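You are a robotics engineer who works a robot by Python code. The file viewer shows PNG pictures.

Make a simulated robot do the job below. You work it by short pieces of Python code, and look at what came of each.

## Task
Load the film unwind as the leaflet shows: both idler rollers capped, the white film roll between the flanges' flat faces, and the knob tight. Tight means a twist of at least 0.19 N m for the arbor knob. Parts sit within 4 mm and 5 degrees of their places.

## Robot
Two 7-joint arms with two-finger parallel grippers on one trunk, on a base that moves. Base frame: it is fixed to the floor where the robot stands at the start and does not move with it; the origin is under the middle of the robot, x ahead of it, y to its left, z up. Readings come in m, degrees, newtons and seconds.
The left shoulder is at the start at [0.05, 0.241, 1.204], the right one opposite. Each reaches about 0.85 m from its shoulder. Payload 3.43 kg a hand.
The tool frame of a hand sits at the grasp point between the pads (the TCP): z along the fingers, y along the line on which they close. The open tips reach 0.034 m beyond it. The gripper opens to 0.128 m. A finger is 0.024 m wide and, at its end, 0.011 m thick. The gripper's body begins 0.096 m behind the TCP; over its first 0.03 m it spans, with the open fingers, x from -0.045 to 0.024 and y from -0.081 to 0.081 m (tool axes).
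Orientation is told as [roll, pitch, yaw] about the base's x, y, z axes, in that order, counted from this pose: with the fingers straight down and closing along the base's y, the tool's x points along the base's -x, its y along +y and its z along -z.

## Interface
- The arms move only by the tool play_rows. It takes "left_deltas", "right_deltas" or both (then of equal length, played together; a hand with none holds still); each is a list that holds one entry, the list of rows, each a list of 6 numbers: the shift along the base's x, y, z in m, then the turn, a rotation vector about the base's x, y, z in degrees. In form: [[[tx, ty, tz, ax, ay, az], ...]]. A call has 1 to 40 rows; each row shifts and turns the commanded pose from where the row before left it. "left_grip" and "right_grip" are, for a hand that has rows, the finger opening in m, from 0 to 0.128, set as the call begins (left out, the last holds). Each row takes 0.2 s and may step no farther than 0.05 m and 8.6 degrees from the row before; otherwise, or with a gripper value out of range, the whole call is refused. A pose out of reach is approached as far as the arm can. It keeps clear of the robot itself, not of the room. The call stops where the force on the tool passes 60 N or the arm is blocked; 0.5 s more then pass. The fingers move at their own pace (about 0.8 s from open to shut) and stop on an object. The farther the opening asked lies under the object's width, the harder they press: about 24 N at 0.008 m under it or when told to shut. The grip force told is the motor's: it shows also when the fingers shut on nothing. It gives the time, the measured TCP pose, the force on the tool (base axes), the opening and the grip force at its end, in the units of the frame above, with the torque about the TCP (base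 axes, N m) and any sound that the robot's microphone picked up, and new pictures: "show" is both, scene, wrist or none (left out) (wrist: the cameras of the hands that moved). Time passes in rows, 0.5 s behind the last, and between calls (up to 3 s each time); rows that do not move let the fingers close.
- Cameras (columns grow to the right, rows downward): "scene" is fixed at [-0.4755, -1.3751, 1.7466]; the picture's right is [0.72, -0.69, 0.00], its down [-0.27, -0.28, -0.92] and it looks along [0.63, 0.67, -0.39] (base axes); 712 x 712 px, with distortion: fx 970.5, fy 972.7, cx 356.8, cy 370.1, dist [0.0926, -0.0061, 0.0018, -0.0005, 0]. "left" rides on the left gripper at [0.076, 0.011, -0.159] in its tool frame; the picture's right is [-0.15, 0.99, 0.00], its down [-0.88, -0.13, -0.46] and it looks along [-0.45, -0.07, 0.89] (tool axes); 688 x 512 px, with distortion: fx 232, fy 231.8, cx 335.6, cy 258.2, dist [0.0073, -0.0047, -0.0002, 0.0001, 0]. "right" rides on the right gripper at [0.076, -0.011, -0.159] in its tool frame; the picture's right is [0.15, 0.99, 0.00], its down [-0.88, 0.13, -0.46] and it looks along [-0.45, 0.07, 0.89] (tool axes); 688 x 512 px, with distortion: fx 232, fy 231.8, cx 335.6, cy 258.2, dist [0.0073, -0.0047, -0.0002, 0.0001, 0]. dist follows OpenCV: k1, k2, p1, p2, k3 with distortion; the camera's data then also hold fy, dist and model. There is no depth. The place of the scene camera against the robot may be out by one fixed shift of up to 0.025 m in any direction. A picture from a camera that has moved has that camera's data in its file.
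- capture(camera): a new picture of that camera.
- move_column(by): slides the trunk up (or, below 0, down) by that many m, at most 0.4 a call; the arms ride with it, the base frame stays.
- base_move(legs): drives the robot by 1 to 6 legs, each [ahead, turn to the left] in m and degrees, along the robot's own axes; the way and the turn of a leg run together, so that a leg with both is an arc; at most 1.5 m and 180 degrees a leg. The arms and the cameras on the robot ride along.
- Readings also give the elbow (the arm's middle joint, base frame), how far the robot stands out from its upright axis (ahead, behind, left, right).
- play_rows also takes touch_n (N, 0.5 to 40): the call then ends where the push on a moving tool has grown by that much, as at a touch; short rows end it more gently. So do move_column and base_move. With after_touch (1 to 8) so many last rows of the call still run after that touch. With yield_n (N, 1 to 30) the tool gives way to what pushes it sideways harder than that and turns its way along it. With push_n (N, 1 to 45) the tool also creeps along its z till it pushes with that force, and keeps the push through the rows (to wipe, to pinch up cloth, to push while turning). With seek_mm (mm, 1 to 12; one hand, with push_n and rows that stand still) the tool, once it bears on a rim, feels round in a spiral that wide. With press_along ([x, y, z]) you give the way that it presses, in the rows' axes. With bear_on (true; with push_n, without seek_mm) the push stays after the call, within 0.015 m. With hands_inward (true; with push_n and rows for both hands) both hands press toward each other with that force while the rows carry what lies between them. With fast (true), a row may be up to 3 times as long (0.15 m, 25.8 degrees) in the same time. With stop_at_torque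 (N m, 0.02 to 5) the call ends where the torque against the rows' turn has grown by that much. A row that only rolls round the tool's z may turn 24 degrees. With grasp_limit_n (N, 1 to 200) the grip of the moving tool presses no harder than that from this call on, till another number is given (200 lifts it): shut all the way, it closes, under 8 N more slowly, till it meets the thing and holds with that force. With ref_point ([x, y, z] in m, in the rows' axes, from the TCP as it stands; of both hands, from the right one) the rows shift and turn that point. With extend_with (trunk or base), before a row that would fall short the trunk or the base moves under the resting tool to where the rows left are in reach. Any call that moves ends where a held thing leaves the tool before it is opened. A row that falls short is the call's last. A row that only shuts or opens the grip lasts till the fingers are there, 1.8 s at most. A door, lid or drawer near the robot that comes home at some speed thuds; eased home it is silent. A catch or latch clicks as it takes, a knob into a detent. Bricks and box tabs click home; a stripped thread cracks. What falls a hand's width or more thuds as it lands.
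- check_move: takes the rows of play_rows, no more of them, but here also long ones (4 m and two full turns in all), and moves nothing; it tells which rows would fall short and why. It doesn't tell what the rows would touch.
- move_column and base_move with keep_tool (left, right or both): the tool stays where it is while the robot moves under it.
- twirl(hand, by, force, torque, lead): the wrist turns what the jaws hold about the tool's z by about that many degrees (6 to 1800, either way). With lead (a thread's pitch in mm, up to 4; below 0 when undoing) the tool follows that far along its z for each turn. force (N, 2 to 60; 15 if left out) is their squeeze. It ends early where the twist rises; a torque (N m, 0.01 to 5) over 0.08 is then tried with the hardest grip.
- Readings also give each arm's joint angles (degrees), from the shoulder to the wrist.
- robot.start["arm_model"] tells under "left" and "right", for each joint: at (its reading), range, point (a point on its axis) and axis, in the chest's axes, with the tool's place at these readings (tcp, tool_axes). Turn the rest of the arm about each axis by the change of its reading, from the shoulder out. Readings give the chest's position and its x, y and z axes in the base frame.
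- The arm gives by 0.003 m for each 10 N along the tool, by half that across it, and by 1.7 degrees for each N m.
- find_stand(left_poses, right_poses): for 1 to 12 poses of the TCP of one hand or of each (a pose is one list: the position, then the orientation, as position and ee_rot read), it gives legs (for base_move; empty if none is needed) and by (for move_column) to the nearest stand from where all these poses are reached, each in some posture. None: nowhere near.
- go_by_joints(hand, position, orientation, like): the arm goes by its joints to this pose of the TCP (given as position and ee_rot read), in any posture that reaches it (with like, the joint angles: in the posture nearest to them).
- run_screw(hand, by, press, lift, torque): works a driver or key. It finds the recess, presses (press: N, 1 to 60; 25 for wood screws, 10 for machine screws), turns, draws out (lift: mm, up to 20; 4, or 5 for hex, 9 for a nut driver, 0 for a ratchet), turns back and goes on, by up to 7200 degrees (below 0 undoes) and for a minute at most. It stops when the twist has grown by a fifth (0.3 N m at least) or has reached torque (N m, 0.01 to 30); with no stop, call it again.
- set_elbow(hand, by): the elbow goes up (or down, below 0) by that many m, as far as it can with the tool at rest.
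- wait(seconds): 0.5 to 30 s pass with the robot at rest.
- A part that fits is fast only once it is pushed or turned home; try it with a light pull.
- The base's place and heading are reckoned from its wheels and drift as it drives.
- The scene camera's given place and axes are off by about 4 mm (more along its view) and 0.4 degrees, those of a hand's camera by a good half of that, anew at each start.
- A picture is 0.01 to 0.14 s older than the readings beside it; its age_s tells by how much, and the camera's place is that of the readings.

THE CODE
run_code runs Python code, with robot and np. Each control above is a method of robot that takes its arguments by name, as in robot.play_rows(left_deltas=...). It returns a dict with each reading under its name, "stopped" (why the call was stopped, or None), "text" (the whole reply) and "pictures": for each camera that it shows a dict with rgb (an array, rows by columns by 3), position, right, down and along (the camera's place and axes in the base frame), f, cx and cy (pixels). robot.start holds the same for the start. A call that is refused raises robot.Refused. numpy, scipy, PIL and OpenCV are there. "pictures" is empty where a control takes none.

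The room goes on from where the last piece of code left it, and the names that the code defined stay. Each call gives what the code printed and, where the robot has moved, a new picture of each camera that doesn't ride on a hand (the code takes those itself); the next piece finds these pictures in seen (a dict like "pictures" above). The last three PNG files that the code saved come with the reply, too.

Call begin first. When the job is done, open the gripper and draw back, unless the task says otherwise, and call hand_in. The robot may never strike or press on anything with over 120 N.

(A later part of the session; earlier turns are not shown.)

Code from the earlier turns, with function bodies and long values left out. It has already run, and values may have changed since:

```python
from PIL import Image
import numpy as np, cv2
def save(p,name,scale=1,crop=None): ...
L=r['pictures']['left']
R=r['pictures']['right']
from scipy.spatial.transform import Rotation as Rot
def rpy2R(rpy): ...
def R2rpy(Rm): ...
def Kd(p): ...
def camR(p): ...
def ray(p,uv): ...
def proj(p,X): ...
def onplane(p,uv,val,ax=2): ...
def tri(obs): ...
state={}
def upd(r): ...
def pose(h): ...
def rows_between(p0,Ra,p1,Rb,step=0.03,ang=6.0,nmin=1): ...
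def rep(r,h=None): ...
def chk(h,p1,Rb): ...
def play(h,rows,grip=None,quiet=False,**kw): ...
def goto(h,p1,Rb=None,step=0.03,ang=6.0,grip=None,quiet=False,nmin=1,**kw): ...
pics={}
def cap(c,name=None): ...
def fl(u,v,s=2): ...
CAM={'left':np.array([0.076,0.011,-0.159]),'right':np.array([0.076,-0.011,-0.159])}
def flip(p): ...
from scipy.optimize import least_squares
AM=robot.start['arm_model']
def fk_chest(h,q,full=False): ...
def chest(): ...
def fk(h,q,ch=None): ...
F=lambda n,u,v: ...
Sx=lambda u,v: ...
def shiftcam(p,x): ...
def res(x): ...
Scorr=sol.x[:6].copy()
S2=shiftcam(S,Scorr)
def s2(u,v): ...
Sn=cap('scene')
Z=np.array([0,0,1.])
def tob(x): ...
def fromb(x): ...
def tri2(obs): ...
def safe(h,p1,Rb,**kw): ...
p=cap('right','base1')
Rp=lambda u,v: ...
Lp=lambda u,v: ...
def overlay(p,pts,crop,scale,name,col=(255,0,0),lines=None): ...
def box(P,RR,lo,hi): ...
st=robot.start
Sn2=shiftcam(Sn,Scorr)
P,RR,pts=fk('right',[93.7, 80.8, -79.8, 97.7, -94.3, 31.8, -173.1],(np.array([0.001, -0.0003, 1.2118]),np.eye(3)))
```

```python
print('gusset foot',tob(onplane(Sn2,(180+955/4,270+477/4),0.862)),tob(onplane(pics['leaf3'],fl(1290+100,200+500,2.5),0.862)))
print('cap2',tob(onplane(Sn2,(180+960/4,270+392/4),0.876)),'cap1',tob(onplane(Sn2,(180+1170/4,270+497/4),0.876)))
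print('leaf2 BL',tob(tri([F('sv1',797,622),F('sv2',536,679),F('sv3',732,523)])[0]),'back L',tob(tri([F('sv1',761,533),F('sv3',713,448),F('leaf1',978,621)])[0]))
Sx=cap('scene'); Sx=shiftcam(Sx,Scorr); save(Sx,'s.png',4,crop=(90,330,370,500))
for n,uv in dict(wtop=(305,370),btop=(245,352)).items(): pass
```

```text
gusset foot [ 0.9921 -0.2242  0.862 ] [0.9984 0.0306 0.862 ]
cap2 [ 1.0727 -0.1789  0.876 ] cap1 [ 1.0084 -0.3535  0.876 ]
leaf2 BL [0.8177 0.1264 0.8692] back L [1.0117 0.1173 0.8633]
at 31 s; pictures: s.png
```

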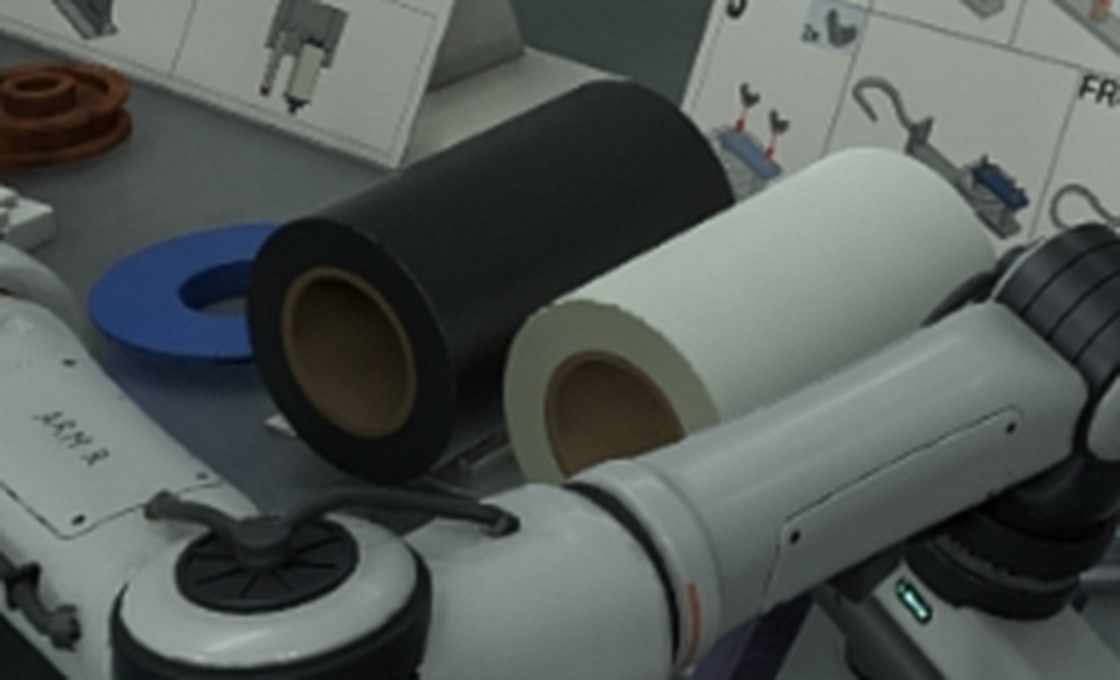

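```python
def sd_box(X,c,Rb,hs):
    q=np.abs((X-c)@Rb)-hs
    return np.linalg.norm(np.maximum(q,0),axis=1)+np.minimum(q.max(1),0)
def sd_cap(X,a,b,r):
    a=np.array(a,float);b=np.array(b,float);d=b-a;t=np.clip((X-a)@d/(d@d),0,1);return np.linalg.norm(X-a-np.outer(t,d),axis=1)-r
I3=np.eye(3)
def AB(lo,hi): lo=np.array(lo,float);hi=np.array(hi,float); return ((lo+hi)/2,I3,(hi-lo)/2)
def mkleaf(BRc,TRc,vdir,w=0.42):
    up=np.array(TRc)-BRc; ln=np.linalg.norm(up); up/=ln; vdir=np.array(vdir,float); vdir-=up*(up@vdir); vdir/=np.linalg.norm(vdir); n=np.cross(vdir,up)
    return (np.array(BRc)+up*ln/2+vdir*w/2+n*0.003,np.array([n,vdir,up]).T,np.array([0.003,w/2,ln/2]))
def sd_prism(X,poly,v0,v1):
    # polygon in (u,z), convex, extruded in v
    poly=np.array(poly,float); Pq=X[:,[0,2]]; dmin=np.full(len(X),9.); inside=np.ones(len(X),bool); c=poly.mean(0)
    for a,b in zip(poly,np.roll(poly,-1,0)):
        d=b-a;t=np.clip((Pq-a)@d/(d@d),0,1); dmin=np.minimum(dmin,np.linalg.norm(Pq-a-np.outer(t,d),axis=1))
        n=np.array([d[1],-d[0]]); n=n if n@(c-a)<0 else -n; inside&=((Pq-a)@n<0)
    d2=np.where(inside,-dmin,dmin); dv=np.abs(X[:,1]-(v0+v1)/2)-abs(v1-v0)/2
    return np.hypot(np.maximum(d2,0),np.maximum(dv,0))+np.minimum(np.maximum(d2,dv),0)
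LEAF=mkleaf([0.8063,-0.2966,0.86],[0.9537,-0.3028,1.1251],[0.045,1,0])
OBS={
 'wall':lambda X:1.17-X[:,0],
 'table':lambda X:sd_box(X,*AB([0.424,-2,0.81],[1.125,1.1,0.857])),
 'leaf':lambda X:sd_box(X,*LEAF),
 'leafbase':lambda X:sd_box(X,*AB([0.806,-0.305,0.857],[1.0,0.12,0.863])),
 'gusset':lambda X:sd_prism(X,[[0.815,0.86],[0.997,0.86],[0.94,1.09]],-0.228,-0.220),
 'plate':lambda X:sd_box(X,*AB([0.954,-0.788,0.857],[0.968,-0.404,1.219])),
 'standbase':lambda X:sd_box(X,*AB([0.851,-0.788,0.857],[1.09,-0.404,0.866])),
 'standgus':lambda X:sd_prism(X,[[0.96,0.86],[1.09,0.86],[0.96,1.15]],-0.47,-0.45),
 'pinU':lambda X:sd_cap(X,[0.68,-0.475,1.14],[0.95,-0.475,1.14],0.007),
 'pinL':lambda X:sd_cap(X,[0.68,-0.495,0.99],[0.95,-0.495,0.99],0.007),
 'arbor':lambda X:sd_cap(X,[0.69,-0.669,1.10],[0.95,-0.669,1.10],0.04),
 'white':lambda X:sd_cap(X,[0.50,-0.148,0.937],[0.69,-0.148,0.937],0.075),
 'black':lambda X:sd_cap(X,[0.50,0.022,0.937],[0.69,0.022,0.937],0.075),
 'bush':lambda X:sd_cap(X,[0.741,-0.356,0.86],[0.741,-0.356,0.89],0.014),
}
def boxpts(lo,hi,d=0.012):
    ax=[np.linspace(l,h,max(2,int(np.ceil((h-l)/d))+1)) for l,h in zip(lo,hi)]
    G=np.array(np.meshgrid(*ax,indexing='ij')).reshape(3,-1).T
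    on=((np.abs(G-lo)<1e-9)|(np.abs(G-hi)<1e-9)).sum(1)
    return G[on>=1]
def handpts(h,w):
    pts=[];lab=[]
    def add(Pp,r,n): 
        Pp=np.atleast_2d(Pp); pts.append(np.c_[Pp,np.full(len(Pp),r)]); lab.extend([n]*len(Pp))
    for s in(1,-1):
        add(boxpts(np.array([-0.012,w/2,0.0]),np.array([0.012,w/2+0.011,0.034]),0.017)*[1,s,1],0,'tip')
        add(boxpts(np.array([-0.013,w/2,-0.1]),np.array([0.013,w/2+0.017,0.0]),0.026)*[1,s,1],0,'finger')
    add(boxpts(np.array([-0.024,-0.073,-0.152]),np.array([0.024,0.073,-0.1]),0.017),0,'body')
    add(boxpts(np.array([-0.045,-0.03,-0.15]),np.array([-0.024,0.03,-0.105]),0.021),0,'box')
    add([[0,0,z] for z in np.arange(-0.236,-0.15,0.012)],0.036,'barrel')
    add([[0.088,0.012 if h=='left' else -0.012,-0.167]],0.024,'cam'); add([[x,0,-0.172] for x in (0.04,0.055,0.07)],0.012,'cam')
    return np.vstack(pts),np.array(lab)
AX={h:np.array(AM[h]['axis'])/np.linalg.norm(AM[h]['axis'],axis=1)[:,None] for h in AM}
PT={h:np.array(AM[h]['point']) for h in AM}
def rodr(a,t):
    K=np.array([[0,-a[2],a[1]],[a[2],0,-a[0]],[-a[1],a[0],0]]); return I3+np.sin(t)*K+(1-np.cos(t))*K@K
def fkc(h,q):
    Rm=I3;t=np.zeros(3);pts=[];axs=[]
    dq=np.radians(np.array(q)-AM[h]['at'])
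    for i in range(7):
        a=AX[h][i];p=PT[h][i];pts.append(Rm@p+t);axs.append(Rm@a)
        Ri=rodr(a,dq[i]); t=t+Rm@(p-Ri@p); Rm=Rm@Ri
    return Rm@AM[h]['tcp']+t,Rm@np.array(AM[h]['tool_axes']).T,np.array(pts),np.array(axs)
def fkb(h,q,base):  # base=(u,v,heading deg,chest z) in bench coordinates
    C=rodr(Z,np.radians(base[2]));c=np.array([base[0],base[1],base[3]])
    P,RR,pts,axs=fkc(h,q); return C@P+c,C@RR,pts@C.T+c,axs@C.T
_hp={}
def robotpts(h,q,base,w):
    P,RR,pts,axs=fkb(h,q,base)
    key=(h,round(w,3))
    if key not in _hp: _hp[key]=handpts(h,w)
    hp,lab=_hp[key]
    out=[np.c_[hp[:,:3]@RR.T+P,hp[:,3]]]
    t=np.linspace(0,1,22)[:,None]
    out.append(np.c_[pts[5]+np.array([-0.018,0,0.018])[:,None]*axs[5],np.full(3,0.036)])
    out.append(np.c_[pts[5]+t*(pts[3]-pts[5]),np.interp(t[:,0],[0,0.5,0.65,1],[0.035,0.038,0.044,0.044])])
    out.append(np.c_[pts[3]+np.array([-0.015,0.015])[:,None]*axs[3],np.full(2,0.052)])
    t=np.linspace(0,1,10)[:,None]
    out.append(np.c_[pts[3]+t*(pts[1]-pts[3]),np.full(10,0.05)])
    return np.vstack(out),np.r_[lab,['wrist']*3,['fore']*22,['elbow']*2,['upper']*10],P,RR,pts
def clear(h,q,base,w,skip=(),verbose=False,tipskip=True):
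    X,lab,P,RR,pts=robotpts(h,q,base,w); o={}
    for n,f in OBS.items():
        if n in skip: continue
        d=f(X[:,:3])-X[:,3]
        if n=='table' and tipskip: d=np.where((lab=='tip')|(lab=='finger'),1,d)
        i=np.argmin(d); o[n]=(d[i],lab[i])
    return o
def tool_b(phi,alpha,roll):
    # tool pointing at azimuth phi (from +u to +v), alpha from straight down; roll 0 = camera above/far side
    return rodr(Z,np.radians(phi))@rodr(np.array([0,1.,0]),np.radians(-alpha))@np.diag([1.,-1,-1])@rodr(Z,np.radians(roll))
def ik(h,P,RR,base,q0,elbow_w=0.0,reg=0.002):
    lo,hi=np.array(AM[h]['range']).T
    q0=np.clip(q0,lo+0.1,hi-0.1)
    def f(q):
        p,r,pts,_=fkb(h,q,base); return np.r_[(p-P)*100,Rot.from_matrix(r@RR.T).as_rotvec()*20,(q-q0)*reg]
    s=least_squares(f,q0,bounds=(lo,hi),max_nfev=60)
    p,r,pts,_=fkb(h,s.x,base)
    return s.x,np.linalg.norm(p-P),np.degrees(np.linalg.norm(Rot.from_matrix(r@RR.T).as_rotvec()))
# hand-only clearance scan
def handclear(h,P,RR,w):
    key=(h,round(w,3))
    if key not in _hp: _hp[key]=handpts(h,w)
    hp,lab=_hp[key]; X=hp[:,:3]@RR.T+P; best=(9,)
    for n,f in OBS.items():
        d=f(X)-hp[:,3]
        if n=='table': d=np.where((lab=='tip')|(lab=='finger'),1,d)
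        i=np.argmin(d)
        if d[i]<best[0]: best=(round(d[i],4),n,lab[i])
    return best
cap2=np.array([1.072,-0.180,0.870])
for phi in (30,40,45,50,55,60,65,70):
  for al in (30,45,55,65,75):
    RR=tool_b(phi,al,0); P=cap2-RR[:,2]*0.026; wr=P-RR[:,2]*0.236
    print(phi,al,wr,handclear('left',P,RR,0.05))
```

```text
30 30 [ 0.9586 -0.2455  1.0969] (np.float64(-0.0263), 'leaf', np.str_('barrel'))
30 45 [ 0.9116 -0.2726  1.0553] (np.float64(-0.0356), 'leaf', np.str_('barrel'))
30 55 [ 0.8861 -0.2873  1.0203] (np.float64(-0.038), 'leaf', np.str_('barrel'))
30 65 [ 0.8664 -0.2987  0.9807] (np.float64(-0.0377), 'leaf', np.str_('barrel'))
30 75 [ 0.8528 -0.3065  0.9378] (np.float64(-0.0286), 'leaf', np.str_('barrel'))
40 30 [ 0.9716 -0.2642  1.0969] (np.float64(-0.0141), 'leaf', np.str_('barrel'))
40 45 [ 0.9301 -0.2991  1.0553] (np.float64(-0.0288), 'leaf', np.str_('barrel'))
40 55 [ 0.9076 -0.318   1.0203] (np.float64(-0.0181), 'leaf', np.str_('barrel'))
40 65 [ 0.8901 -0.3326  0.9807] (np.float64(-0.0043), 'leaf', np.str_('barrel'))
40 75 [ 0.8781 -0.3427  0.9378] (np.float64(-0.0039), 'gusset', np.str_('finger'))
45 30 [ 0.9794 -0.2726  1.0969] (np.float64(-0.0071), 'leaf', np.str_('barrel'))
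45 45 [ 0.941  -0.311   1.0553] (np.float64(-0.0167), 'leaf', np.str_('barrel'))
45 55 [ 0.9202 -0.3318  1.0203] (np.float64(-0.0026), 'gusset', np.str_('body'))
45 65 [ 0.9041 -0.3479  0.9807] (np.float64(-0.0034), 'gusset', np.str_('body'))
45 75 [ 0.8931 -0.3589  0.9378] (np.float64(-0.0036), 'gusset', np.str_('body'))
50 30 [ 0.9878 -0.2804  1.0969] (np.float64(-0.0004), 'gusset', np.str_('body'))
50 45 [ 0.9529 -0.3219  1.0553] (np.float64(-0.0032), 'gusset', np.str_('body'))
50 55 [ 0.934  -0.3444  1.0203] (np.float64(-0.0038), 'gusset', np.str_('body'))
50 65 [ 0.9194 -0.3619  0.9807] (np.float64(-0.0032), 'gusset', np.str_('body'))
50 75 [ 0.9093 -0.3739  0.9378] (np.float64(-0.0033), 'gusset', np.str_('body'))
55 30 [ 0.9969 -0.2873  1.0969] (np.float64(-0.0027), 'gusset', np.str_('body'))
55 45 [ 0.9657 -0.3318  1.0553] (np.float64(-0.0033), 'gusset', np.str_('body'))
55 55 [ 0.9489 -0.3558  1.0203] (np.float64(-0.0016), 'gusset', np.str_('body'))
55 65 [ 0.9358 -0.3745  0.9807] (np.float64(-0.0034), 'gusset', np.str_('body'))
55 75 [ 0.9268 -0.3873  0.9378] (np.float64(-0.0041), 'plate', np.str_('barrel'))
60 30 [ 1.0065 -0.2934  1.0969] (np.float64(-0.0017), 'gusset', np.str_('body'))
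60 45 [ 0.9794 -0.3404  1.0553] (np.float64(-0.0037), 'gusset', np.str_('body'))
60 55 [ 0.9647 -0.3659  1.0203] (np.float64(-0.001), 'gusset', np.str_('body'))
60 65 [ 0.9533 -0.3856  0.9807] (np.float64(-0.0176), 'plate', np.str_('barrel'))
60 75 [ 0.9455 -0.3992  0.9378] (np.float64(-0.0262), 'plate', np.str_('barrel'))
65 30 [ 1.0166 -0.2987  1.0969] (np.float64(-0.0), 'gusset', np.str_('body'))
65 45 [ 0.9937 -0.3479  1.0553] (np.float64(-0.0004), 'gusset', np.str_('body'))
65 55 [ 0.9813 -0.3745  1.0203] (np.float64(-0.0036), 'plate', np.str_('barrel'))
65 65 [ 0.9716 -0.3952  0.9807] (np.float64(-0.0265), 'plate', np.str_('barrel'))
65 75 [ 0.965  -0.4094  0.9378] (np.float64(-0.039), 'plate', np.str_('barrel'))
70 30 [ 1.0272 -0.3031  1.0969] (np.float64(0.0071), 'gusset', np.str_('body'))
70 45 [ 1.0086 -0.3541  1.0553] (np.float64(0.0066), 'gusset', np.str_('body'))
70 55 [ 0.9986 -0.3817  1.0203] (np.float64(0.0019), 'plate', np.str_('barrel'))
70 65 [ 0.9908 -0.4031  0.9807] (np.float64(-0.0132), 'plate', np.str_('barrel'))
70 75 [ 0.9854 -0.4178  0.9378] (np.float64(-0.0186), 'plate', np.str_('barrel'))
at 31 s; pictures: none, as the robot has not moved
```

```python
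rng=np.random.default_rng(0)
def iks(h,P,RR,base,n=25):
    lo,hi=np.array(AM[h]['range']).T; out=[]
    for i in range(n):
        q,e,a=ik(h,P,RR,base,lo+(hi-lo)*rng.random(7),reg=0.0005)
        if e<0.001 and a<0.5: out.append(q)
    return out
for h,base in (('left',(0.19,-0.36,-70,1.22)),('right',(0.19,-0.36,70,1.22))):
  for phi,al in ((70,45),(62,50)):
    RR=tool_b(phi,al,0); P=cap2-RR[:,2]*0.026
    ss=iks(h,P,RR,base,12)
    print(h,phi,al,len(ss))
    for q in ss:
        o=clear(h,q,base,0.05); k=sorted(o,key=lambda n:o[n][0])[:3]
        print('  ',np.round(q),fkb(h,q,base)[2][3],[(n,round(float(o[n][0]),3),str(o[n][1])) for n in k])
```

```text
left 70 45 7
   [ 24.  58.  29.  31. 164.  82.  85.] [ 0.7129 -0.3079  1.0849] [('leaf', 0.001, 'fore'), ('gusset', 0.007, 'body'), ('plate', 0.017, 'wrist')]
   [  75.   52.  131.   31. -161.  -52.  -96.] [ 0.7307 -0.3951  1.1623] [('plate', 0.005, 'fore'), ('gusset', 0.007, 'body'), ('pinU', 0.015, 'elbow')]
   [  56.   47.   93.   31. -102.  -63. -107.] [ 0.7153 -0.3934  1.1084] [('plate', 0.006, 'fore'), ('gusset', 0.007, 'body'), ('pinU', 0.018, 'elbow')]
   [  68.   49.  116.   31. -137.  -55. -102.] [ 0.7243 -0.4009  1.1413] [('plate', 0.004, 'fore'), ('gusset', 0.007, 'body'), ('pinU', 0.015, 'elbow')]
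   [  50.   47.   83.   31.  -87.  -67. -107.] [ 0.712  -0.3832  1.0951] [('gusset', 0.007, 'body'), ('plate', 0.008, 'fore'), ('leaf', 0.024, 'fore')]
   [ 24.  73. -28.  31.  38. -79. -80.] [ 0.7289 -0.2781  1.1351] [('leaf', -0.007, 'fore'), ('gusset', 0.007, 'body'), ('plate', 0.015, 'wrist')]
   [ 29.  75. -41.  31.  47. -77. -78.] [ 0.7315 -0.2788  1.1442] [('leaf', -0.007, 'fore'), ('gusset', 0.007, 'body'), ('plate', 0.015, 'wrist')]
left 62 50 9
   [  -4.   72.   -2.   48. -150.   80.  103.] [ 0.716  -0.2367  1.1247] [('leaf', -0.011, 'fore'), ('gusset', -0.002, 'body'), ('plate', 0.003, 'wrist')]
   [ 63.  39. 106.  48.  61.  45.  65.] [ 0.699  -0.4437  1.1109] [('pinU', -0.027, 'elbow'), ('gusset', -0.002, 'body'), ('plate', -0.0, 'wrist')]
   [  53.   37.   94.   48.  -98.  -53. -119.] [ 0.6888 -0.4303  1.0777] [('gusset', -0.002, 'body'), ('plate', 0.0, 'wrist'), ('pinU', 0.003, 'elbow')]
   [ -4.  71.   1.  47.  27. -81. -78.] [ 0.7141 -0.2371  1.1187] [('leaf', -0.011, 'fore'), ('gusset', -0.002, 'body'), ('plate', 0.003, 'wrist')]
   [  93.   81. -147.   48. -105.   63.  117.] [ 0.7406 -0.2788  1.2059] [('gusset', -0.002, 'body'), ('leaf', 0.001, 'fore'), ('plate', 0.005, 'wrist')]
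   [ 40.  38.  77.  48. 106.  64.  62.] [ 0.6796 -0.3965  1.0444] [('gusset', -0.002, 'body'), ('plate', 0.0, 'wrist'), ('leafbase', 0.026, 'finger')]
   [  56.   38.   98.   48. -104.  -50. -118.] [ 0.6919 -0.436   1.0881] [('pinU', -0.008, 'elbow'), ('gusset', -0.002, 'body'), ('plate', 0.0, 'wrist')]
   [ 93.  54. 147.  47. 150. -38. -77.] [ 0.7351 -0.3993  1.2108] [('gusset', -0.002, 'body'), ('plate', 0.003, 'wrist'), ('leafbase', 0.026, 'finger')]
   [ 93.  54. 147.  48. -30.  38. 103.] [ 0.7351 -0.3993  1.2109] [('gusset', -0.002, 'body'), ('plate', 0.003, 'wrist'), ('leafbase', 0.026, 'finger')]
right 70 45 8
   [ 48.  47.  76.  30.   7. -77.  98.] [ 0.7105 -0.3375  1.0914] [('gusset', 0.007, 'body'), ('leaf', 0.011, 'fore'), ('plate', 0.016, 'fore')]
   [  82.   56.  147.   30.   97.   63. -102.] [ 0.7355 -0.3338  1.1794] [('gusset', 0.007, 'body'), ('leaf', 0.01, 'fore'), ('plate', 0.015, 'wrist')]
   [ 23.  64.   6.  30. -87.  60. -67.] [ 0.7199 -0.4237  1.1024] [('pinU', -0.009, 'elbow'), ('plate', -0.0, 'fore'), ('gusset', 0.007, 'body')]
   [  30.   54.   38.   30. -125.   70.  -70.] [ 0.7111 -0.3903  1.0802] [('gusset', 0.007, 'body'), ('plate', 0.007, 'fore'), ('leaf', 0.026, 'fore')]
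   [ 81.  55. 144.  30. -80. -64.  78.] [ 0.7345 -0.331   1.1769] [('gusset', 0.007, 'body'), ('leaf', 0.009, 'fore'), ('plate', 0.015, 'wrist')]
   [ 44.  48.  69.  30.  17. -76. 101.] [ 0.7094 -0.3473  1.0853] [('gusset', 0.007, 'body'), ('leaf', 0.014, 'fore'), ('plate', 0.015, 'fore')]
   [ 44.  76. -69.  30. 153. -48. 103.] [ 0.7359 -0.4301  1.1566] [('pinU', -0.02, 'elbow'), ('plate', -0.003, 'fore'), ('gusset', 0.007, 'body')]
   [  81.   55.  145.   30.  100.   63. -102.] [ 0.7348 -0.3317  1.1775] [('gusset', 0.007, 'body'), ('leaf', 0.009, 'fore'), ('plate', 0.015, 'wrist')]
right 62 50 8
   [ 40.  83. -77.  47.  -7.  30. -81.] [ 0.7344 -0.4627  1.1801] [('pinU', -0.031, 'elbow'), ('plate', -0.002, 'fore'), ('gusset', -0.002, 'body')]
   [ 44.  83. -81.  47.  -5.  30. -81.] [ 0.7348 -0.4616  1.1816] [('pinU', -0.029, 'elbow'), ('plate', -0.002, 'fore'), ('gusset', -0.002, 'body')]
   [  81.   45.  130.   47.  126.   66. -108.] [ 0.7205 -0.2845  1.1762] [('gusset', -0.002, 'body'), ('leaf', 0.002, 'fore'), ('plate', 0.004, 'wrist')]
   [ 58.  83. -99.  47.   1.  30. -85.] [ 0.7365 -0.4571  1.1875] [('pinU', -0.022, 'elbow'), ('gusset', -0.002, 'body'), ('plate', -0.002, 'fore')]
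   [ 24.  82. -56.  47. 164. -30. 104.] [ 0.732  -0.4679  1.1717] [('pinU', -0.04, 'elbow'), ('plate', -0.003, 'fore'), ('gusset', -0.002, 'body')]
   [ 23.  44.  54.  47.  47. -69. 117.] [ 0.6785 -0.3852  1.029 ] [('gusset', -0.002, 'body'), ('plate', -0.0, 'wrist'), ('leafbase', 0.026, 'finger')]
   [  91.   80. -145.   47.   24.   31.  -96.] [ 0.7409 -0.439   1.2047] [('gusset', -0.002, 'body'), ('plate', 0.001, 'fore'), ('pinU', 0.002, 'elbow')]
   [  34.   39.   69.   47. -153.   75.  -71.] [ 0.6774 -0.3417  1.0351] [('gusset', -0.002, 'body'), ('plate', -0.0, 'wrist'), ('leaf', 0.016, 'fore')]
at 31 s; pictures: none, as the robot has not moved
```

```python
from scipy.optimize import minimize
def base_u(hd,margin=0.03):
    a=np.radians(abs(hd)); ext=max(0.04*np.cos(a)+0.2*np.sin(a),0.12*np.cos(a)+0.16*np.sin(a),0.08*np.cos(a)+0.235*np.sin(a)-0.043)
    return 0.424-ext-margin
def opt(h,q0,hd0,cz=1.225,w=0.045):
    lo,hi=np.array(AM[h]['range']).T
    def unpack(x): return x[:7]*100,(base_u(x[8]*100),x[7],x[8]*100,cz)
    def cons(x):
        q,base=unpack(x); o=clear(h,q,base,w,skip=('leafbase','arbor','black','bush','standgus','pinL'))
        return np.array([v[0] for v in o.values()])*10-x[9]*10
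    def eq(x):
        q,base=unpack(x); P,RR,_,_=fkb(h,q,base); return (P+RR[:,2]*0.026-cap2)*10
    def ineq(x):
        q,base=unpack(x); P,RR,_,_=fkb(h,q,base); return np.array([0.1-RR[2,1],0.1+RR[2,1]])
    bl=[((l+10)/100,(u-10)/100) for l,u in zip(lo,hi)]; bl[3]=(0.22,1.3)
    s=minimize(lambda x:-x[9]*10,np.r_[np.array(q0)/100,-0.36,hd0/100,0],constraints=[dict(type='ineq',fun=cons),dict(type='eq',fun=eq),dict(type='ineq',fun=ineq)],bounds=bl+[(-0.6,-0.1),(-0.9,0.9),(-0.1,0.1)],method='SLSQP',options=dict(maxiter=60,eps=1e-4))
    q,base=unpack(s.x); P,RR,pts,_=fkb(h,q,base); o=clear(h,q,base,w); k=sorted(o,key=lambda n:o[n][0])[:4]
    z=RR[:,2]; print(h,np.round(q),np.round(base,3),'phi',round(np.degrees(np.arctan2(z[1],z[0]))),'al',round(np.degrees(np.arccos(-z[2]))),'x',RR[:,0],'elb',pts[3],'wr',pts[5],'err',np.abs(eq(s.x)).max().round(4),[(n,round(float(o[n][0]),3),str(o[n][1])) for n in k])
    return q,base
for q0 in ([75,52,131,31,-161,-52,-96],[50,47,83,31,-87,-67,-107],[24,73,-28,31,38,-79,-80],[93,81,-137,48,-105,63,117]): opt('left',q0,-70)
for q0 in ([82,56,137,30,97,63,-102],[44,48,69,30,17,-76,101],[30,54,38,30,-125,70,-70],[91,80,-135,47,24,31,-96]): opt('right',q0,70)
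```

```text
left [  56.   67.  137.   22. -144.  -59.  -94.] [  0.19   -0.323 -82.004   1.225] phi 73 al 42 x [0.1475 0.7287 0.6688] elb [ 0.735  -0.3815  1.1516] wr [ 1.0208 -0.348   1.0644] err 0.0002 [('gusset', 0.012, 'body'), ('plate', 0.012, 'fore'), ('leaf', 0.019, 'fore'), ('leafbase', 0.031, 'finger')]
left [  43.   59.   97.   22.  -92.  -68. -109.] [  0.19   -0.322 -79.188   1.225] phi 73 al 43 x [0.3262 0.6623 0.6745] elb [ 0.7253 -0.3681  1.1192] wr [ 1.02   -0.3502  1.0623] err 0.0002 [('gusset', 0.013, 'body'), ('plate', 0.013, 'fore'), ('leaf', 0.017, 'fore'), ('leafbase', 0.033, 'finger')]
left [  4.  78. -30.  22.  61. -70. -88.] [  0.19   -0.382 -77.237   1.225] phi 73 al 46 x [0.3333 0.6192 0.711 ] elb [ 0.7349 -0.3332  1.1518] wr [ 1.0174 -0.36    1.0524] err 0.0001 [('gusset', 0.013, 'body'), ('leaf', 0.013, 'fore'), ('plate', 0.013, 'fore'), ('leafbase', 0.033, 'finger')]
left [  27.   79.  -70.   22. -104.   69.  112.] [  0.19   -0.359 -77.231   1.225] phi 73 al 47 x [0.0642 0.6866 0.7242] elb [ 0.7388 -0.3296  1.159 ] wr [ 1.0165 -0.3632  1.0489] err 0.0011 [('gusset', 0.01, 'body'), ('plate', 0.011, 'fore'), ('leaf', 0.014, 'fore'), ('leafbase', 0.03, 'finger')]
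right [  55.   64.  135.   22.  133.   75. -109.] [ 0.19  -0.343 77.179  1.225] phi 73 al 47 x [0.0646 0.6812 0.7293] elb [ 0.7341 -0.3185  1.1413] wr [ 1.016  -0.3645  1.0473] err 0.0 [('gusset', 0.011, 'body'), ('leaf', 0.011, 'fore'), ('plate', 0.011, 'fore'), ('leafbase', 0.029, 'finger')]
right [ 24.  61.  71.  22.  36. -76. 106.] [ 0.19  -0.36  79.009  1.225] phi 73 al 44 x [0.3437 0.6427 0.6847] elb [ 0.7221 -0.3497  1.1034] wr [ 1.0195 -0.3535  1.0591] err 0.0006 [('gusset', 0.013, 'body'), ('leaf', 0.014, 'fore'), ('plate', 0.015, 'fore'), ('leafbase', 0.033, 'finger')]
right [  22.   62.   52.   22. -126.   73.  -81.] [ 0.19  -0.356 77.232  1.225] phi 73 al 43 x [0.1557 0.7214 0.6748] elb [ 0.7235 -0.3635  1.1064] wr [ 1.0207 -0.3495  1.0631] err 0.0 [('gusset', 0.012, 'body'), ('plate', 0.015, 'fore'), ('leaf', 0.015, 'fore'), ('leafbase', 0.031, 'finger')]
right [  83.   33. -130.   60.   16.  -45.  -60.] [ 0.212 -0.153 28.582  1.225] phi 0 al 64 x [0.4378 0.0614 0.897 ] elb [ 0.6782 -0.3492  1.1773] wr [ 0.8366 -0.1808  0.985 ] err 0.0001 [('leaf', -0.033, 'barrel'), ('gusset', -0.003, 'body'), ('leafbase', 0.023, 'box'), ('table', 0.029, 'box')]
at 31 s; pictures: none, as the robot has not moved
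```

```python
vb=(0.19,-0.34,-78,1.225)
def virt(P,RR,vb):  # bench pose at a virtual stand -> present base frame
    C=rodr(Z,np.radians(vb[2])); Pr=C.T@(np.array(P)-[vb[0],vb[1],0]); x,y,hd=state['robot x, y, heading']; C2=rodr(Z,np.radians(hd))
    return C2@Pr+[x,y,0],C2@C.T@RR
RRg=tool_b(73,44,0); Pg=cap2-RRg[:,2]*0.026
for nm,P in (('low',Pg),('high',Pg+[0,0,0.33])):
    print(nm,virt(P,RRg,vb)[0],R2rpy(virt(P,RRg,vb)[1]))
    for q in iks('left',P,RRg,vb,16):
        o=clear('left',q,vb,0.045); k=sorted(o,key=lambda n:o[n][0])[:3]
        print('  ',np.round(q),fkb('left',q,vb)[2][3],[(n,round(float(o[n][0]),3),str(o[n][1])) for n in k])
print(state['left_joint angles'])
```

```text
low [0.0425 0.8851 0.8887] [  0.   44.  -28.9]
   [ 41.  80. -94.  23. -90.  67. 103.] [ 0.7416 -0.3212  1.1704] [('leaf', 0.005, 'fore'), ('gusset', 0.012, 'body'), ('plate', 0.02, 'fore')]
   [ 60.  62. 131.  23.  36.  58.  83.] [ 0.7334 -0.3863  1.1478] [('plate', 0.006, 'fore'), ('gusset', 0.012, 'body'), ('leaf', 0.024, 'fore')]
   [ 19.  62.  51.  23. 152.  78.  85.] [ 0.722  -0.3346  1.1032] [('leaf', 0.009, 'fore'), ('gusset', 0.012, 'body'), ('plate', 0.018, 'fore')]
   [  8.  69.  16.  23.  16. -79. -86.] [ 0.7282 -0.3108  1.1227] [('leaf', 0.001, 'fore'), ('gusset', 0.012, 'body'), ('plate', 0.021, 'fore')]
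   [  64.   78. -141.   23.  115.  -63.  -78.] [ 0.7433 -0.3372  1.1777] [('leaf', 0.01, 'fore'), ('gusset', 0.012, 'body'), ('plate', 0.017, 'fore')]
   [43. 58. 98. 23. 86. 67. 78.] [ 0.7247 -0.3784  1.1166] [('plate', 0.008, 'fore'), ('gusset', 0.012, 'body'), ('leaf', 0.022, 'fore')]
   [ 67.  65. 147.  23.  12.  57.  88.] [ 0.7375 -0.3804  1.1618] [('plate', 0.007, 'fore'), ('gusset', 0.012, 'body'), ('leaf', 0.023, 'fore')]
   [44. 58. 98. 23. 86. 67. 78.] [ 0.7248 -0.3786  1.117 ] [('plate', 0.008, 'fore'), ('gusset', 0.012, 'body'), ('leaf', 0.022, 'fore')]
   [ 53.  60. 115.  23.  60.  62.  80.] [ 0.7291 -0.3861  1.1327] [('plate', 0.006, 'fore'), ('gusset', 0.012, 'body'), ('leaf', 0.024, 'fore')]
   [ 50.  59. 110.  23.  68.  63.  79.] [ 0.7275 -0.3844  1.1272] [('plate', 0.007, 'fore'), ('gusset', 0.012, 'body'), ('leaf', 0.024, 'fore')]
   [  28.   80.  -69.   23. -102.   70.  103.] [ 0.7401 -0.3152  1.1646] [('leaf', 0.003, 'fore'), ('gusset', 0.012, 'body'), ('plate', 0.021, 'fore')]
   [  8.  76. -19.  23.  48. -75. -80.] [ 0.7348 -0.3069  1.1455] [('leaf', 0.0, 'fore'), ('gusset', 0.012, 'body'), ('plate', 0.022, 'fore')]
high [0.0425 0.8851 1.2187] [  0.   44.  -28.9]
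   [118.  62.  48.  24.  62.  85.  57.] [ 0.734  -0.3888  1.298 ] [('wall', 0.049, 'body'), ('leaf', 0.098, 'tip'), ('plate', 0.109, 'fore')]
   [ -19.  119.  -52.   24.  122.  -85. -102.] [ 0.7215 -0.3345  1.348 ] [('wall', 0.049, 'body'), ('leaf', 0.098, 'tip'), ('plate', 0.118, 'box')]
   [-15. 117. -43.  24. -70.  87.  79.] [ 0.7225 -0.326   1.3451] [('wall', 0.049, 'body'), ('leaf', 0.098, 'tip'), ('plate', 0.118, 'box')]
   [ -11.  102.   34.   24.   29. -101. -106.] [ 0.7373 -0.3061  1.2942] [('wall', 0.049, 'body'), ('leaf', 0.098, 'tip'), ('plate', 0.118, 'box')]
   [ 117.   63.   46.   24. -115.  -86. -123.] [ 0.7347 -0.3878  1.2959] [('wall', 0.049, 'body'), ('leaf', 0.098, 'tip'), ('plate', 0.109, 'fore')]
   [ -54.  121. -116.   24.   39.   81.   61.] [ 0.7293 -0.3893  1.315 ] [('wall', 0.049, 'body'), ('leaf', 0.098, 'tip'), ('plate', 0.116, 'fore')]
   [107.  69.  19.  24. 102.  93.  56.] [ 0.7411 -0.3722  1.2742] [('wall', 0.049, 'body'), ('leaf', 0.098, 'tip'), ('plate', 0.101, 'fore')]
   [  -9.  102.   29.   24.   32. -101. -105.] [ 0.7367 -0.3052  1.2965] [('wall', 0.049, 'body'), ('leaf', 0.098, 'tip'), ('plate', 0.118, 'box')]
   [-18. 118. -50.  24. -60.  85.  79.] [ 0.7215 -0.3328  1.3479] [('wall', 0.049, 'body'), ('leaf', 0.098, 'tip'), ('plate', 0.118, 'box')]
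   [ 139.   81.  -88.   24.   -1. -103. -112.] [ 0.7419 -0.3187  1.2767] [('wall', 0.049, 'body'), ('leaf', 0.098, 'tip'), ('plate', 0.11, 'fore')]
   [ 129.   81.  -69.   24.  -10. -103. -114.] [ 0.7428 -0.3237  1.2731] [('wall', 0.049, 'body'), ('leaf', 0.098, 'tip'), ('plate', 0.108, 'fore')]
   [ -14.  101.   42.   24.   24. -102. -107.] [ 0.7383 -0.3076  1.2906] [('wall', 0.049, 'body'), ('leaf', 0.098, 'tip'), ('plate', 0.117, 'fore')]
   [-19. 119. -53.  24. -56.  84.  78.] [ 0.7212 -0.3358  1.3487] [('wall', 0.049, 'body'), ('leaf', 0.098, 'tip'), ('plate', 0.118, 'box')]
[127.0, 59.9, -93.5, 108.6, -80.4, 100.4, -121.8]
at 31 s; pictures: none, as the robot has not moved
```

```python
def show(h,q,base,w=0.045,n=3,skip=()):
    o=clear(h,q,base,w,skip); k=sorted(o,key=lambda n:o[n][0])[:n]
    print('  ',np.round(q),'elb',fkb(h,q,base)[2][3],[(n,round(float(o[n][0]),3),str(o[n][1])) for n in k])
vb=(0.195,-0.41,-62,1.225)
for q0 in ([43,58,98,23,86,67,78],[60,70,-94,23,-90,67,103],[60,50,10,23,-170,67,90]):
    q=np.array(q0,float); print('family')
    for dz in (0,0.05,0.1,0.15,0.2,0.25,0.3,0.35):
        q,e,a=ik('left',Pg+[0,0,dz],RRg,vb,q); print(dz,round(e,4),end=''); show('left',q,vb)
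```

```text
family
0 0.0   [59. 51. 85. 13. 78. 66. 83.] elb [ 0.7273 -0.3606  1.1327] [('gusset', 0.012, 'body'), ('plate', 0.012, 'fore'), ('leaf', 0.017, 'fore')]
0.05 0.0   [65. 44. 84. 31. 79. 67. 70.] elb [ 0.7233 -0.4017  1.1378] [('plate', 0.003, 'fore'), ('pinU', 0.008, 'elbow'), ('gusset', 0.021, 'body')]
0.1 0.0   [71. 42. 80. 37. 78. 69. 64.] elb [ 0.7248 -0.4176  1.1577] [('plate', -0.001, 'fore'), ('pinU', 0.001, 'elbow'), ('leaf', 0.013, 'body')]
0.15 0.0   [77. 42. 76. 39. 76. 72. 60.] elb [ 0.7275 -0.4243  1.182 ] [('plate', -0.003, 'fore'), ('leaf', 0.004, 'body'), ('pinU', 0.005, 'elbow')]
0.2 0.0   [84. 43. 71. 39. 74. 76. 57.] elb [ 0.7304 -0.4239  1.2095] [('plate', 0.006, 'fore'), ('pinU', 0.021, 'elbow'), ('leaf', 0.024, 'body')]
0.25 0.0   [92. 45. 65. 35. 72. 79. 56.] elb [ 0.7325 -0.416   1.2403] [('plate', 0.042, 'fore'), ('wall', 0.049, 'body'), ('pinU', 0.049, 'elbow')]
0.3 0.0   [102.  47.  59.  27.  69.  84.  57.] elb [ 0.7328 -0.3966  1.2755] [('wall', 0.049, 'body'), ('leaf', 0.082, 'tip'), ('plate', 0.084, 'fore')]
0.35 0.0017   [118.  53.  51.   8.  62.  90.  63.] elb [ 0.7279 -0.3481  1.3175] [('wall', 0.052, 'body'), ('leaf', 0.111, 'tip'), ('plate', 0.131, 'box')]
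family
0 0.0   [  63.   63. -103.   13. -102.   69.   97.] elb [ 0.7326 -0.3355  1.1491] [('leaf', 0.01, 'fore'), ('gusset', 0.012, 'body'), ('plate', 0.017, 'fore')]
0.05 0.0   [  75.   74. -104.   31. -113.   77.  102.] elb [ 0.7366 -0.293   1.1927] [('leaf', 0.0, 'fore'), ('gusset', 0.021, 'body'), ('plate', 0.022, 'wrist')]
0.1 0.0   [  85.   78. -102.   37. -121.   84.  100.] elb [ 0.7343 -0.2731  1.2129] [('leaf', 0.013, 'body'), ('plate', 0.023, 'wrist'), ('gusset', 0.032, 'body')]
0.15 0.0   [  93.   80. -100.   39. -128.   90.   96.] elb [ 0.7323 -0.264   1.2259] [('leaf', 0.004, 'body'), ('plate', 0.023, 'wrist'), ('gusset', 0.043, 'body')]
0.2 0.0   [ 102.   80.  -98.   39. -136.   96.   90.] elb [ 0.7323 -0.2649  1.2377] [('leaf', 0.024, 'body'), ('plate', 0.03, 'wrist'), ('wall', 0.049, 'body')]
0.25 0.0   [ 110.   77.  -97.   35. -143.  100.   84.] elb [ 0.7337 -0.2755  1.2535] [('wall', 0.049, 'body'), ('plate', 0.062, 'wrist'), ('leaf', 0.063, 'finger')]
0.3 0.0   [ 118.   72.  -98.   27. -148.  100.   77.] elb [ 0.7344 -0.298   1.278 ] [('wall', 0.049, 'body'), ('leaf', 0.082, 'tip'), ('plate', 0.098, 'fore')]
0.35 0.0017   [ 124.   60. -100.    8. -151.   95.   69.] elb [ 0.7279 -0.3472  1.3175] [('wall', 0.052, 'body'), ('leaf', 0.111, 'tip'), ('plate', 0.131, 'box')]
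family
0 0.0   [  49.   61.  -28.   13. -164.   74.   92.] elb [ 0.7282 -0.3337  1.1336] [('leaf', 0.009, 'fore'), ('gusset', 0.011, 'body'), ('plate', 0.018, 'fore')]
0.05 0.0   [  41.   68.  -25.   31. -158.   85.   93.] elb [ 0.7269 -0.2907  1.1435] [('leaf', -0.001, 'fore'), ('gusset', 0.021, 'body'), ('plate', 0.024, 'wrist')]
0.1 0.0   [  42.   72.  -24.   37. -157.   92.   91.] elb [ 0.7284 -0.2757  1.1616] [('leaf', 0.011, 'fore'), ('plate', 0.024, 'wrist'), ('gusset', 0.032, 'body')]
0.15 0.0   [  49.   74.  -25.   39. -160.   97.   86.] elb [ 0.7308 -0.2725  1.1785] [('leaf', 0.004, 'body'), ('plate', 0.025, 'wrist'), ('gusset', 0.043, 'body')]
0.2 0.0   [  62.   75.  -32.   39. -164.  101.   82.] elb [ 0.7342 -0.277   1.1987] [('leaf', 0.024, 'body'), ('plate', 0.031, 'wrist'), ('wall', 0.049, 'body')]
0.25 0.0   [  85.   75.  -52.   35. -164.  102.   78.] elb [ 0.737  -0.2854  1.2286] [('wall', 0.049, 'body'), ('plate', 0.06, 'fore'), ('leaf', 0.063, 'finger')]
0.3 0.0   [ 107.   71.  -72.   27. -164.  102.   74.] elb [ 0.7371 -0.3038  1.2657] [('wall', 0.049, 'body'), ('leaf', 0.082, 'tip'), ('plate', 0.094, 'fore')]
0.35 0.0017   [ 122.   60.  -85.    8. -164.   95.   68.] elb [ 0.7279 -0.3472  1.3174] [('wall', 0.052, 'body'), ('leaf', 0.111, 'tip'), ('plate', 0.131, 'box')]
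at 31 s; pictures: none, as the robot has not moved
```

```python
Ph=Pg+[-0.16,0,0.46]
q,e,a=ik('left',Ph,RRg,vb,np.array([118,72,-98,27,-148,100,77.])); print(e,a); show('left',q,vb)
Pw,Rw=virt(Ph,RRg,vb); print(Pw,R2rpy(Rw),tob(Pw))
def gj(h,P,RR,like=None):
    a=dict(hand=h,position=list(map(float,P)),orientation=list(map(float,R2rpy(RR))))
    if like is not None: a['like']=list(map(float,like))
    r=robot.go_by_joints(**a); upd(r); rep(r,h); return r
goto('left',[0.42,0.42,1.36],None,quiet=True)
r=gj('left',Pw,Rw,q)
print(r['left_elbow'],r['chest position'],r['trunk travel left (down, up)'])
```

```text
0.04700618972945609 11.693225413742212
   [ 145.   48. -147.    2. -122.  115.   56.] elb [ 0.6933 -0.3554  1.3915] [('wall', 0.147, 'body'), ('pinU', 0.184, 'upper'), ('leaf', 0.21, 'tip')]
[0.1464 0.7263 1.3487] [  0.   44.  -44.9] [0.2883 0.6826 1.3487]
Traceback (most recent call last):
  File "code24", line 10, in <module>
    r=gj('left',Pw,Rw,q)
  File "code24", line 8, in gj
    r=robot.go_by_joints(**a); upd(r); rep(r,h); return r
Refused: it found no way there; nothing moved
at 33 s; pictures: scene
```

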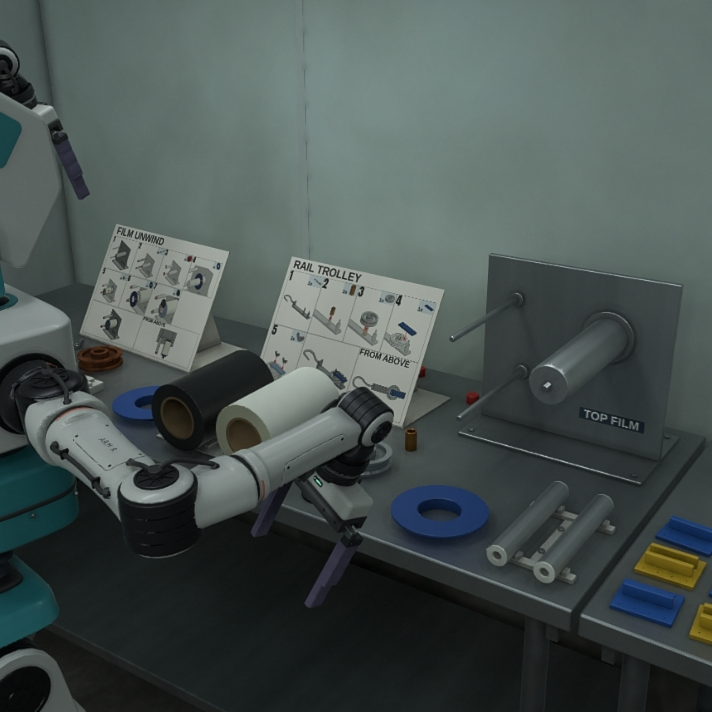

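```python
RRh=tool_b(45,62,0); Ph=np.array([1.0,-0.22,1.33])
q,e,a=ik('left',Ph,RRh,vb,np.array([118,72,-98,47,-148,90,77.])); print(e,a); show('left',q,vb)
assert e<0.001
Pw,Rw=virt(Ph,RRh,vb); print(Pw,R2rpy(Rw),tob(Pw))
r=gj('left',Pw,Rw,q)
print(r['left_elbow'],r['chest position'],r['trunk travel left (down, up)'])
```

```text
0.014269858332328666 3.8297720816348906
   [ 170.   86. -129.   78. -164.  115.   55.] elb [ 0.7122 -0.2131  1.2605] [('wall', 0.111, 'tip'), ('plate', 0.15, 'box'), ('leaf', 0.186, 'tip')]
Traceback (most recent call last):
  File "code25", line 4, in <module>
    assert e<0.001
           ^^^^^^^
AssertionError
at 33 s; pictures: none, as the robot has not moved
```

```python
for RRh,Ph in ((tool_b(30,70,0),np.array([1.05,-0.25,1.33])),(tool_b(45,62,0),np.array([1.05,-0.2,1.28]))):
    print(Ph)
    for q in iks('left',Ph,RRh,vb,16): show('left',q,vb)
```

```text
[ 1.05 -0.25  1.33]
   [   5.  147.  -43.   88. -106.   51.   95.] elb [ 0.5868 -0.2494  1.4779] [('wall', 0.072, 'tip'), ('plate', 0.126, 'box'), ('leaf', 0.199, 'box')]
   [  7. 145. -42.  88.  73. -54. -86.] elb [ 0.5895 -0.2405  1.4728] [('wall', 0.072, 'tip'), ('plate', 0.126, 'box'), ('leaf', 0.199, 'box')]
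   [145.  10. 103.  88. -20.   9.  55.] elb [ 0.5807 -0.4614  1.4694] [('wall', 0.072, 'tip'), ('plate', 0.126, 'box'), ('leaf', 0.199, 'box')]
   [103.  15.  65.  88. 100.  44. -22.] elb [ 0.6514 -0.5479  1.2977] [('wall', 0.072, 'tip'), ('pinU', 0.103, 'elbow'), ('plate', 0.126, 'box')]
   [ 76.  33.  43.  88. -55. -74. 172.] elb [ 0.7076 -0.4746  1.1765] [('pinU', -0.028, 'elbow'), ('wall', 0.072, 'tip'), ('arbor', 0.109, 'elbow')]
   [ 76.  33.  43.  88. -55. -74. 172.] elb [ 0.7076 -0.4746  1.1765] [('pinU', -0.028, 'elbow'), ('wall', 0.072, 'tip'), ('arbor', 0.109, 'elbow')]
   [ 137.    9.   96.   88. -145.  -11. -172.] elb [ 0.5894 -0.4915  1.4461] [('wall', 0.072, 'tip'), ('plate', 0.126, 'box'), ('leaf', 0.199, 'box')]
   [  16.  137.  -36.   88. -116.   64.   90.] elb [ 0.6056 -0.1998  1.44  ] [('wall', 0.072, 'tip'), ('plate', 0.126, 'box'), ('leaf', 0.199, 'box')]
   [ 118.   95.  -79.   88.   15.  -97. -129.] elb [ 0.7006 -0.1859  1.2236] [('wall', 0.072, 'tip'), ('plate', 0.126, 'box'), ('white', 0.152, 'elbow')]
   [  24.  129.  -31.   88. -124.   73.   84.] elb [ 0.6235 -0.1727  1.4019] [('wall', 0.072, 'tip'), ('plate', 0.126, 'box'), ('leaf', 0.199, 'box')]
   [   5.  147.  -43.   88. -106.   51.   95.] elb [ 0.5868 -0.2494  1.4779] [('wall', 0.072, 'tip'), ('plate', 0.126, 'box'), ('leaf', 0.199, 'box')]
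   [ -66.   84.  105.   88. -164.   97.   51.] elb [ 0.6996 -0.1843  1.2251] [('wall', 0.072, 'tip'), ('plate', 0.127, 'box'), ('white', 0.153, 'elbow')]
   [144.  10. 102.  88. -14.   9.  50.] elb [ 0.5816 -0.4651  1.467 ] [('wall', 0.072, 'tip'), ('plate', 0.126, 'box'), ('leaf', 0.199, 'box')]
   [ 25. 127. -30.  88.  54. -75. -97.] elb [ 0.6278 -0.1682  1.3925] [('wall', 0.072, 'tip'), ('plate', 0.126, 'box'), ('leaf', 0.199, 'box')]
   [ 149.   12.  107.   88.  135.  -12. -104.] elb [ 0.577  -0.4424  1.48  ] [('wall', 0.072, 'tip'), ('plate', 0.126, 'box'), ('leaf', 0.199, 'box')]
   [  44.  110.  -27.   88. -144.   88.   69.] elb [ 0.6653 -0.1541  1.3079] [('wall', 0.072, 'tip'), ('plate', 0.126, 'box'), ('leaf', 0.199, 'box')]
[ 1.05 -0.2   1.28]
   [  52.   59.   29.   78.  -35.  -97. -156.] elb [ 0.7312 -0.3291  1.1445] [('wall', 0.071, 'tip'), ('pinU', 0.072, 'elbow'), ('plate', 0.117, 'fore')]
   [ 79.  34.  49.  78. 107.  71.   6.] elb [ 0.7124 -0.4693  1.1924] [('pinU', -0.014, 'elbow'), ('wall', 0.071, 'tip'), ('plate', 0.118, 'box')]
   [170.  32. 129.  78.  99. -50. -87.] elb [ 0.6161 -0.3066  1.4724] [('wall', 0.071, 'tip'), ('plate', 0.118, 'box'), ('leaf', 0.153, 'tip')]
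   [131.  18.  95.  78.  13.  26.  39.] elb [ 0.6339 -0.48    1.4152] [('wall', 0.071, 'tip'), ('plate', 0.118, 'box'), ('leaf', 0.153, 'tip')]
   [ 114.   94.  -79.   78.   15. -103. -121.] elb [ 0.7039 -0.1918  1.2274] [('wall', 0.071, 'tip'), ('plate', 0.118, 'box'), ('leaf', 0.153, 'tip')]
   [95. 25. 62. 78. 87. 54.  4.] elb [ 0.688  -0.5125  1.2602] [('pinU', 0.053, 'elbow'), ('wall', 0.071, 'tip'), ('plate', 0.118, 'box')]
   [ 15. 127. -32.  78.  65. -77. -92.] elb [ 0.6427 -0.1966  1.4011] [('wall', 0.071, 'tip'), ('plate', 0.118, 'box'), ('leaf', 0.153, 'tip')]
at 33 s; pictures: none, as the robot has not moved
```

```python
RRh=tool_b(20,75,0); Ph=np.array([1.02,-0.26,1.36])
q,e,a=ik('left',Ph,RRh,vb,np.array([118,95,-79,88,15,-97,-129.])); print(e,a); show('left',q,vb)
assert e<0.001
Pw,Rw=virt(Ph,RRh,vb); print(Pw,R2rpy(Rw),tob(Pw))
r=gj('left',Pw,Rw,q)
print(r['left_elbow'],r['chest position'],r['trunk travel left (down, up)'])
p=cap('left'); save(p,'l.png',1.5)
```

```text
1.5148637413327738e-06 0.0006129267037282101
   [ 121.  101.  -75.  100.   19.  -94. -136.] elb [ 0.6854 -0.163   1.2083] [('wall', 0.105, 'tip'), ('white', 0.135, 'elbow'), ('plate', 0.149, 'body')]
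[0.2549 0.7971 1.36  ] [  0.   75.  -97.9] [0.4087 0.7303 1.36  ]
Traceback (most recent call last):
  File "code27", line 6, in <module>
    r=gj('left',Pw,Rw,q)
  File "code24", line 8, in gj
    r=robot.go_by_joints(**a); upd(r); rep(r,h); return r
Refused: it found no way there; nothing moved
at 33 s; pictures: scene
```

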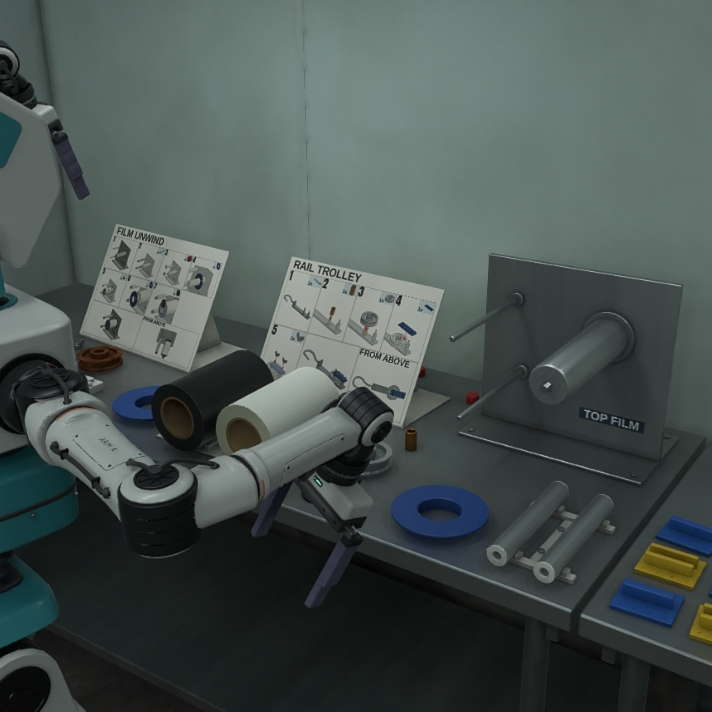

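```python
def base_now():
    c,C=chest(); cb=tob(c); hd=np.degrees(np.arctan2(C[1,0],C[0,0]))-11.5
    return (cb[0],cb[1],hd,cb[2])
qa=np.array(state['left_joint angles']); print(qa,base_now())
for t in np.linspace(0,1,9):
    qq=qa+(q-qa)*t; P,RR,pts=fk('left',qq); print(round(t,2),np.round(qq),P,R2rpy(RR))
```

```text
[ 154.2   55.  -108.3   74.9  -73.7  115.4 -152. ] (np.float64(0.0006677019965393766), np.float64(0.00027234912119801356), np.float64(-11.5), np.float64(1.2019))
0.0 [ 154.   55. -108.   75.  -74.  115. -152.] [0.4215 0.4222 1.3621] [ -0.3    -20.0538   9.8729]
0.12 [ 150.   61. -104.   78.  -62.   89. -150.] [0.486  0.356  1.3871] [-29.1224 -34.8698  14.7648]
0.25 [ 146.   67. -100.   81.  -51.   63. -148.] [0.5132 0.3192 1.4616] [-68.1434 -39.9488  35.9139]
0.38 [ 142.   72.  -96.   84.  -39.   37. -146.] [0.5104 0.3449 1.5539] [-104.4595  -28.6787   58.46  ]
0.5 [ 137.   78.  -92.   87.  -27.   11. -144.] [0.4873 0.4362 1.6216] [-128.1538   -6.3426   71.0485]
0.62 [ 133.   84.  -88.   91.  -16.  -16. -142.] [0.4501 0.5666 1.631 ] [-143.7125   20.5639   77.2275]
0.75 [ 129.   90.  -84.   94.   -4.  -42. -140.] [0.4    0.694  1.5724] [-155.3961   48.9585   80.83  ]
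0.88 [ 125.   95.  -80.   97.    7.  -68. -138.] [0.3354 0.7788 1.4625] [-164.1085   77.3842   85.0374]
1.0 [ 121.  101.  -75.  100.   19.  -94. -136.] [0.2555 0.7993 1.3368] [ -0.0405  74.9925 -98.0385]
at 33 s; pictures: none, as the robot has not moved
```

```python
def gq(h,qq):
    P,RR,pts=fk(h,qq); return gj(h,P,RR,qq)
for t in (0.35,0.7,1.0):
    r=gq('left',qa+(q-qa)*t)
print(r['left_elbow'],r['chest position'],r['trunk travel left (down, up)'],r['stands out'])
p=cap('left'); save(p,'l.png',1.5)
```

```text
Traceback (most recent call last):
  File "code29", line 5, in <module>
    r=gq('left',qa+(q-qa)*t)
  File "code29", line 3, in gq
    P,RR,pts=fk(h,qq); return gj(h,P,RR,qq)
                              ~~^^^^^^^^^^^
  File "code24", line 8, in gj
    r=robot.go_by_joints(**a); upd(r); rep(r,h); return r
Refused: it found no way there; nothing moved
at 33 s; pictures: scene
```

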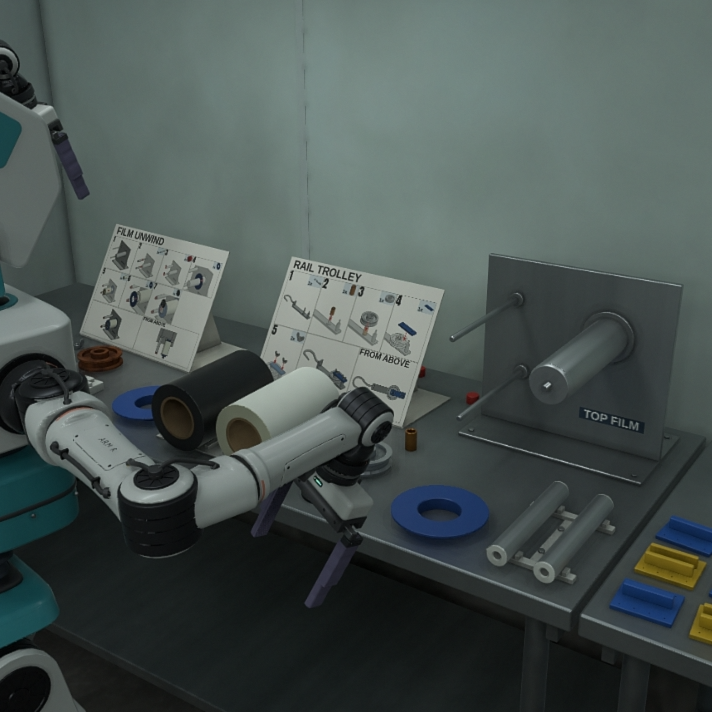

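```python
P,RR,_=fk('left',qa+(q-qa)*0.15)
safe('left',P,RR)
qa=np.array(state['left_joint angles'])
for t in (0.35,0.7,1.0):
    r=gq('left',qa+(q-qa)*t)
print(r['left_elbow'],r['chest position'],r['trunk travel left (down, up)'],r['stands out'])
p=cap('left'); save(p,'l.png',1.5)
```

```text
left p [0.4979, 0.3467, 1.4002] rot [-36.2, -36.9, 18.2] F [0.9, 0.1, -0.3] T [-0.03, 0.01, -0.01] w 0.128 gf 0.1 J [146.7, 61.3, -100.0, 77.2, -61.3, 85.2, -149.3]
  | left joints allow a turn about the tool's z of: [20.0, -330.0]
Traceback (most recent call last):
  File "code30", line 6, in <module>
    r=gq('left',qa+(q-qa)*t)
  File "code29", line 3, in gq
    P,RR,pts=fk(h,qq); return gj(h,P,RR,qq)
                              ~~^^^^^^^^^^^
  File "code24", line 8, in gj
    r=robot.go_by_joints(**a); upd(r); rep(r,h); return r
Refused: it found no way there; nothing moved
at 35 s; pictures: scene
```

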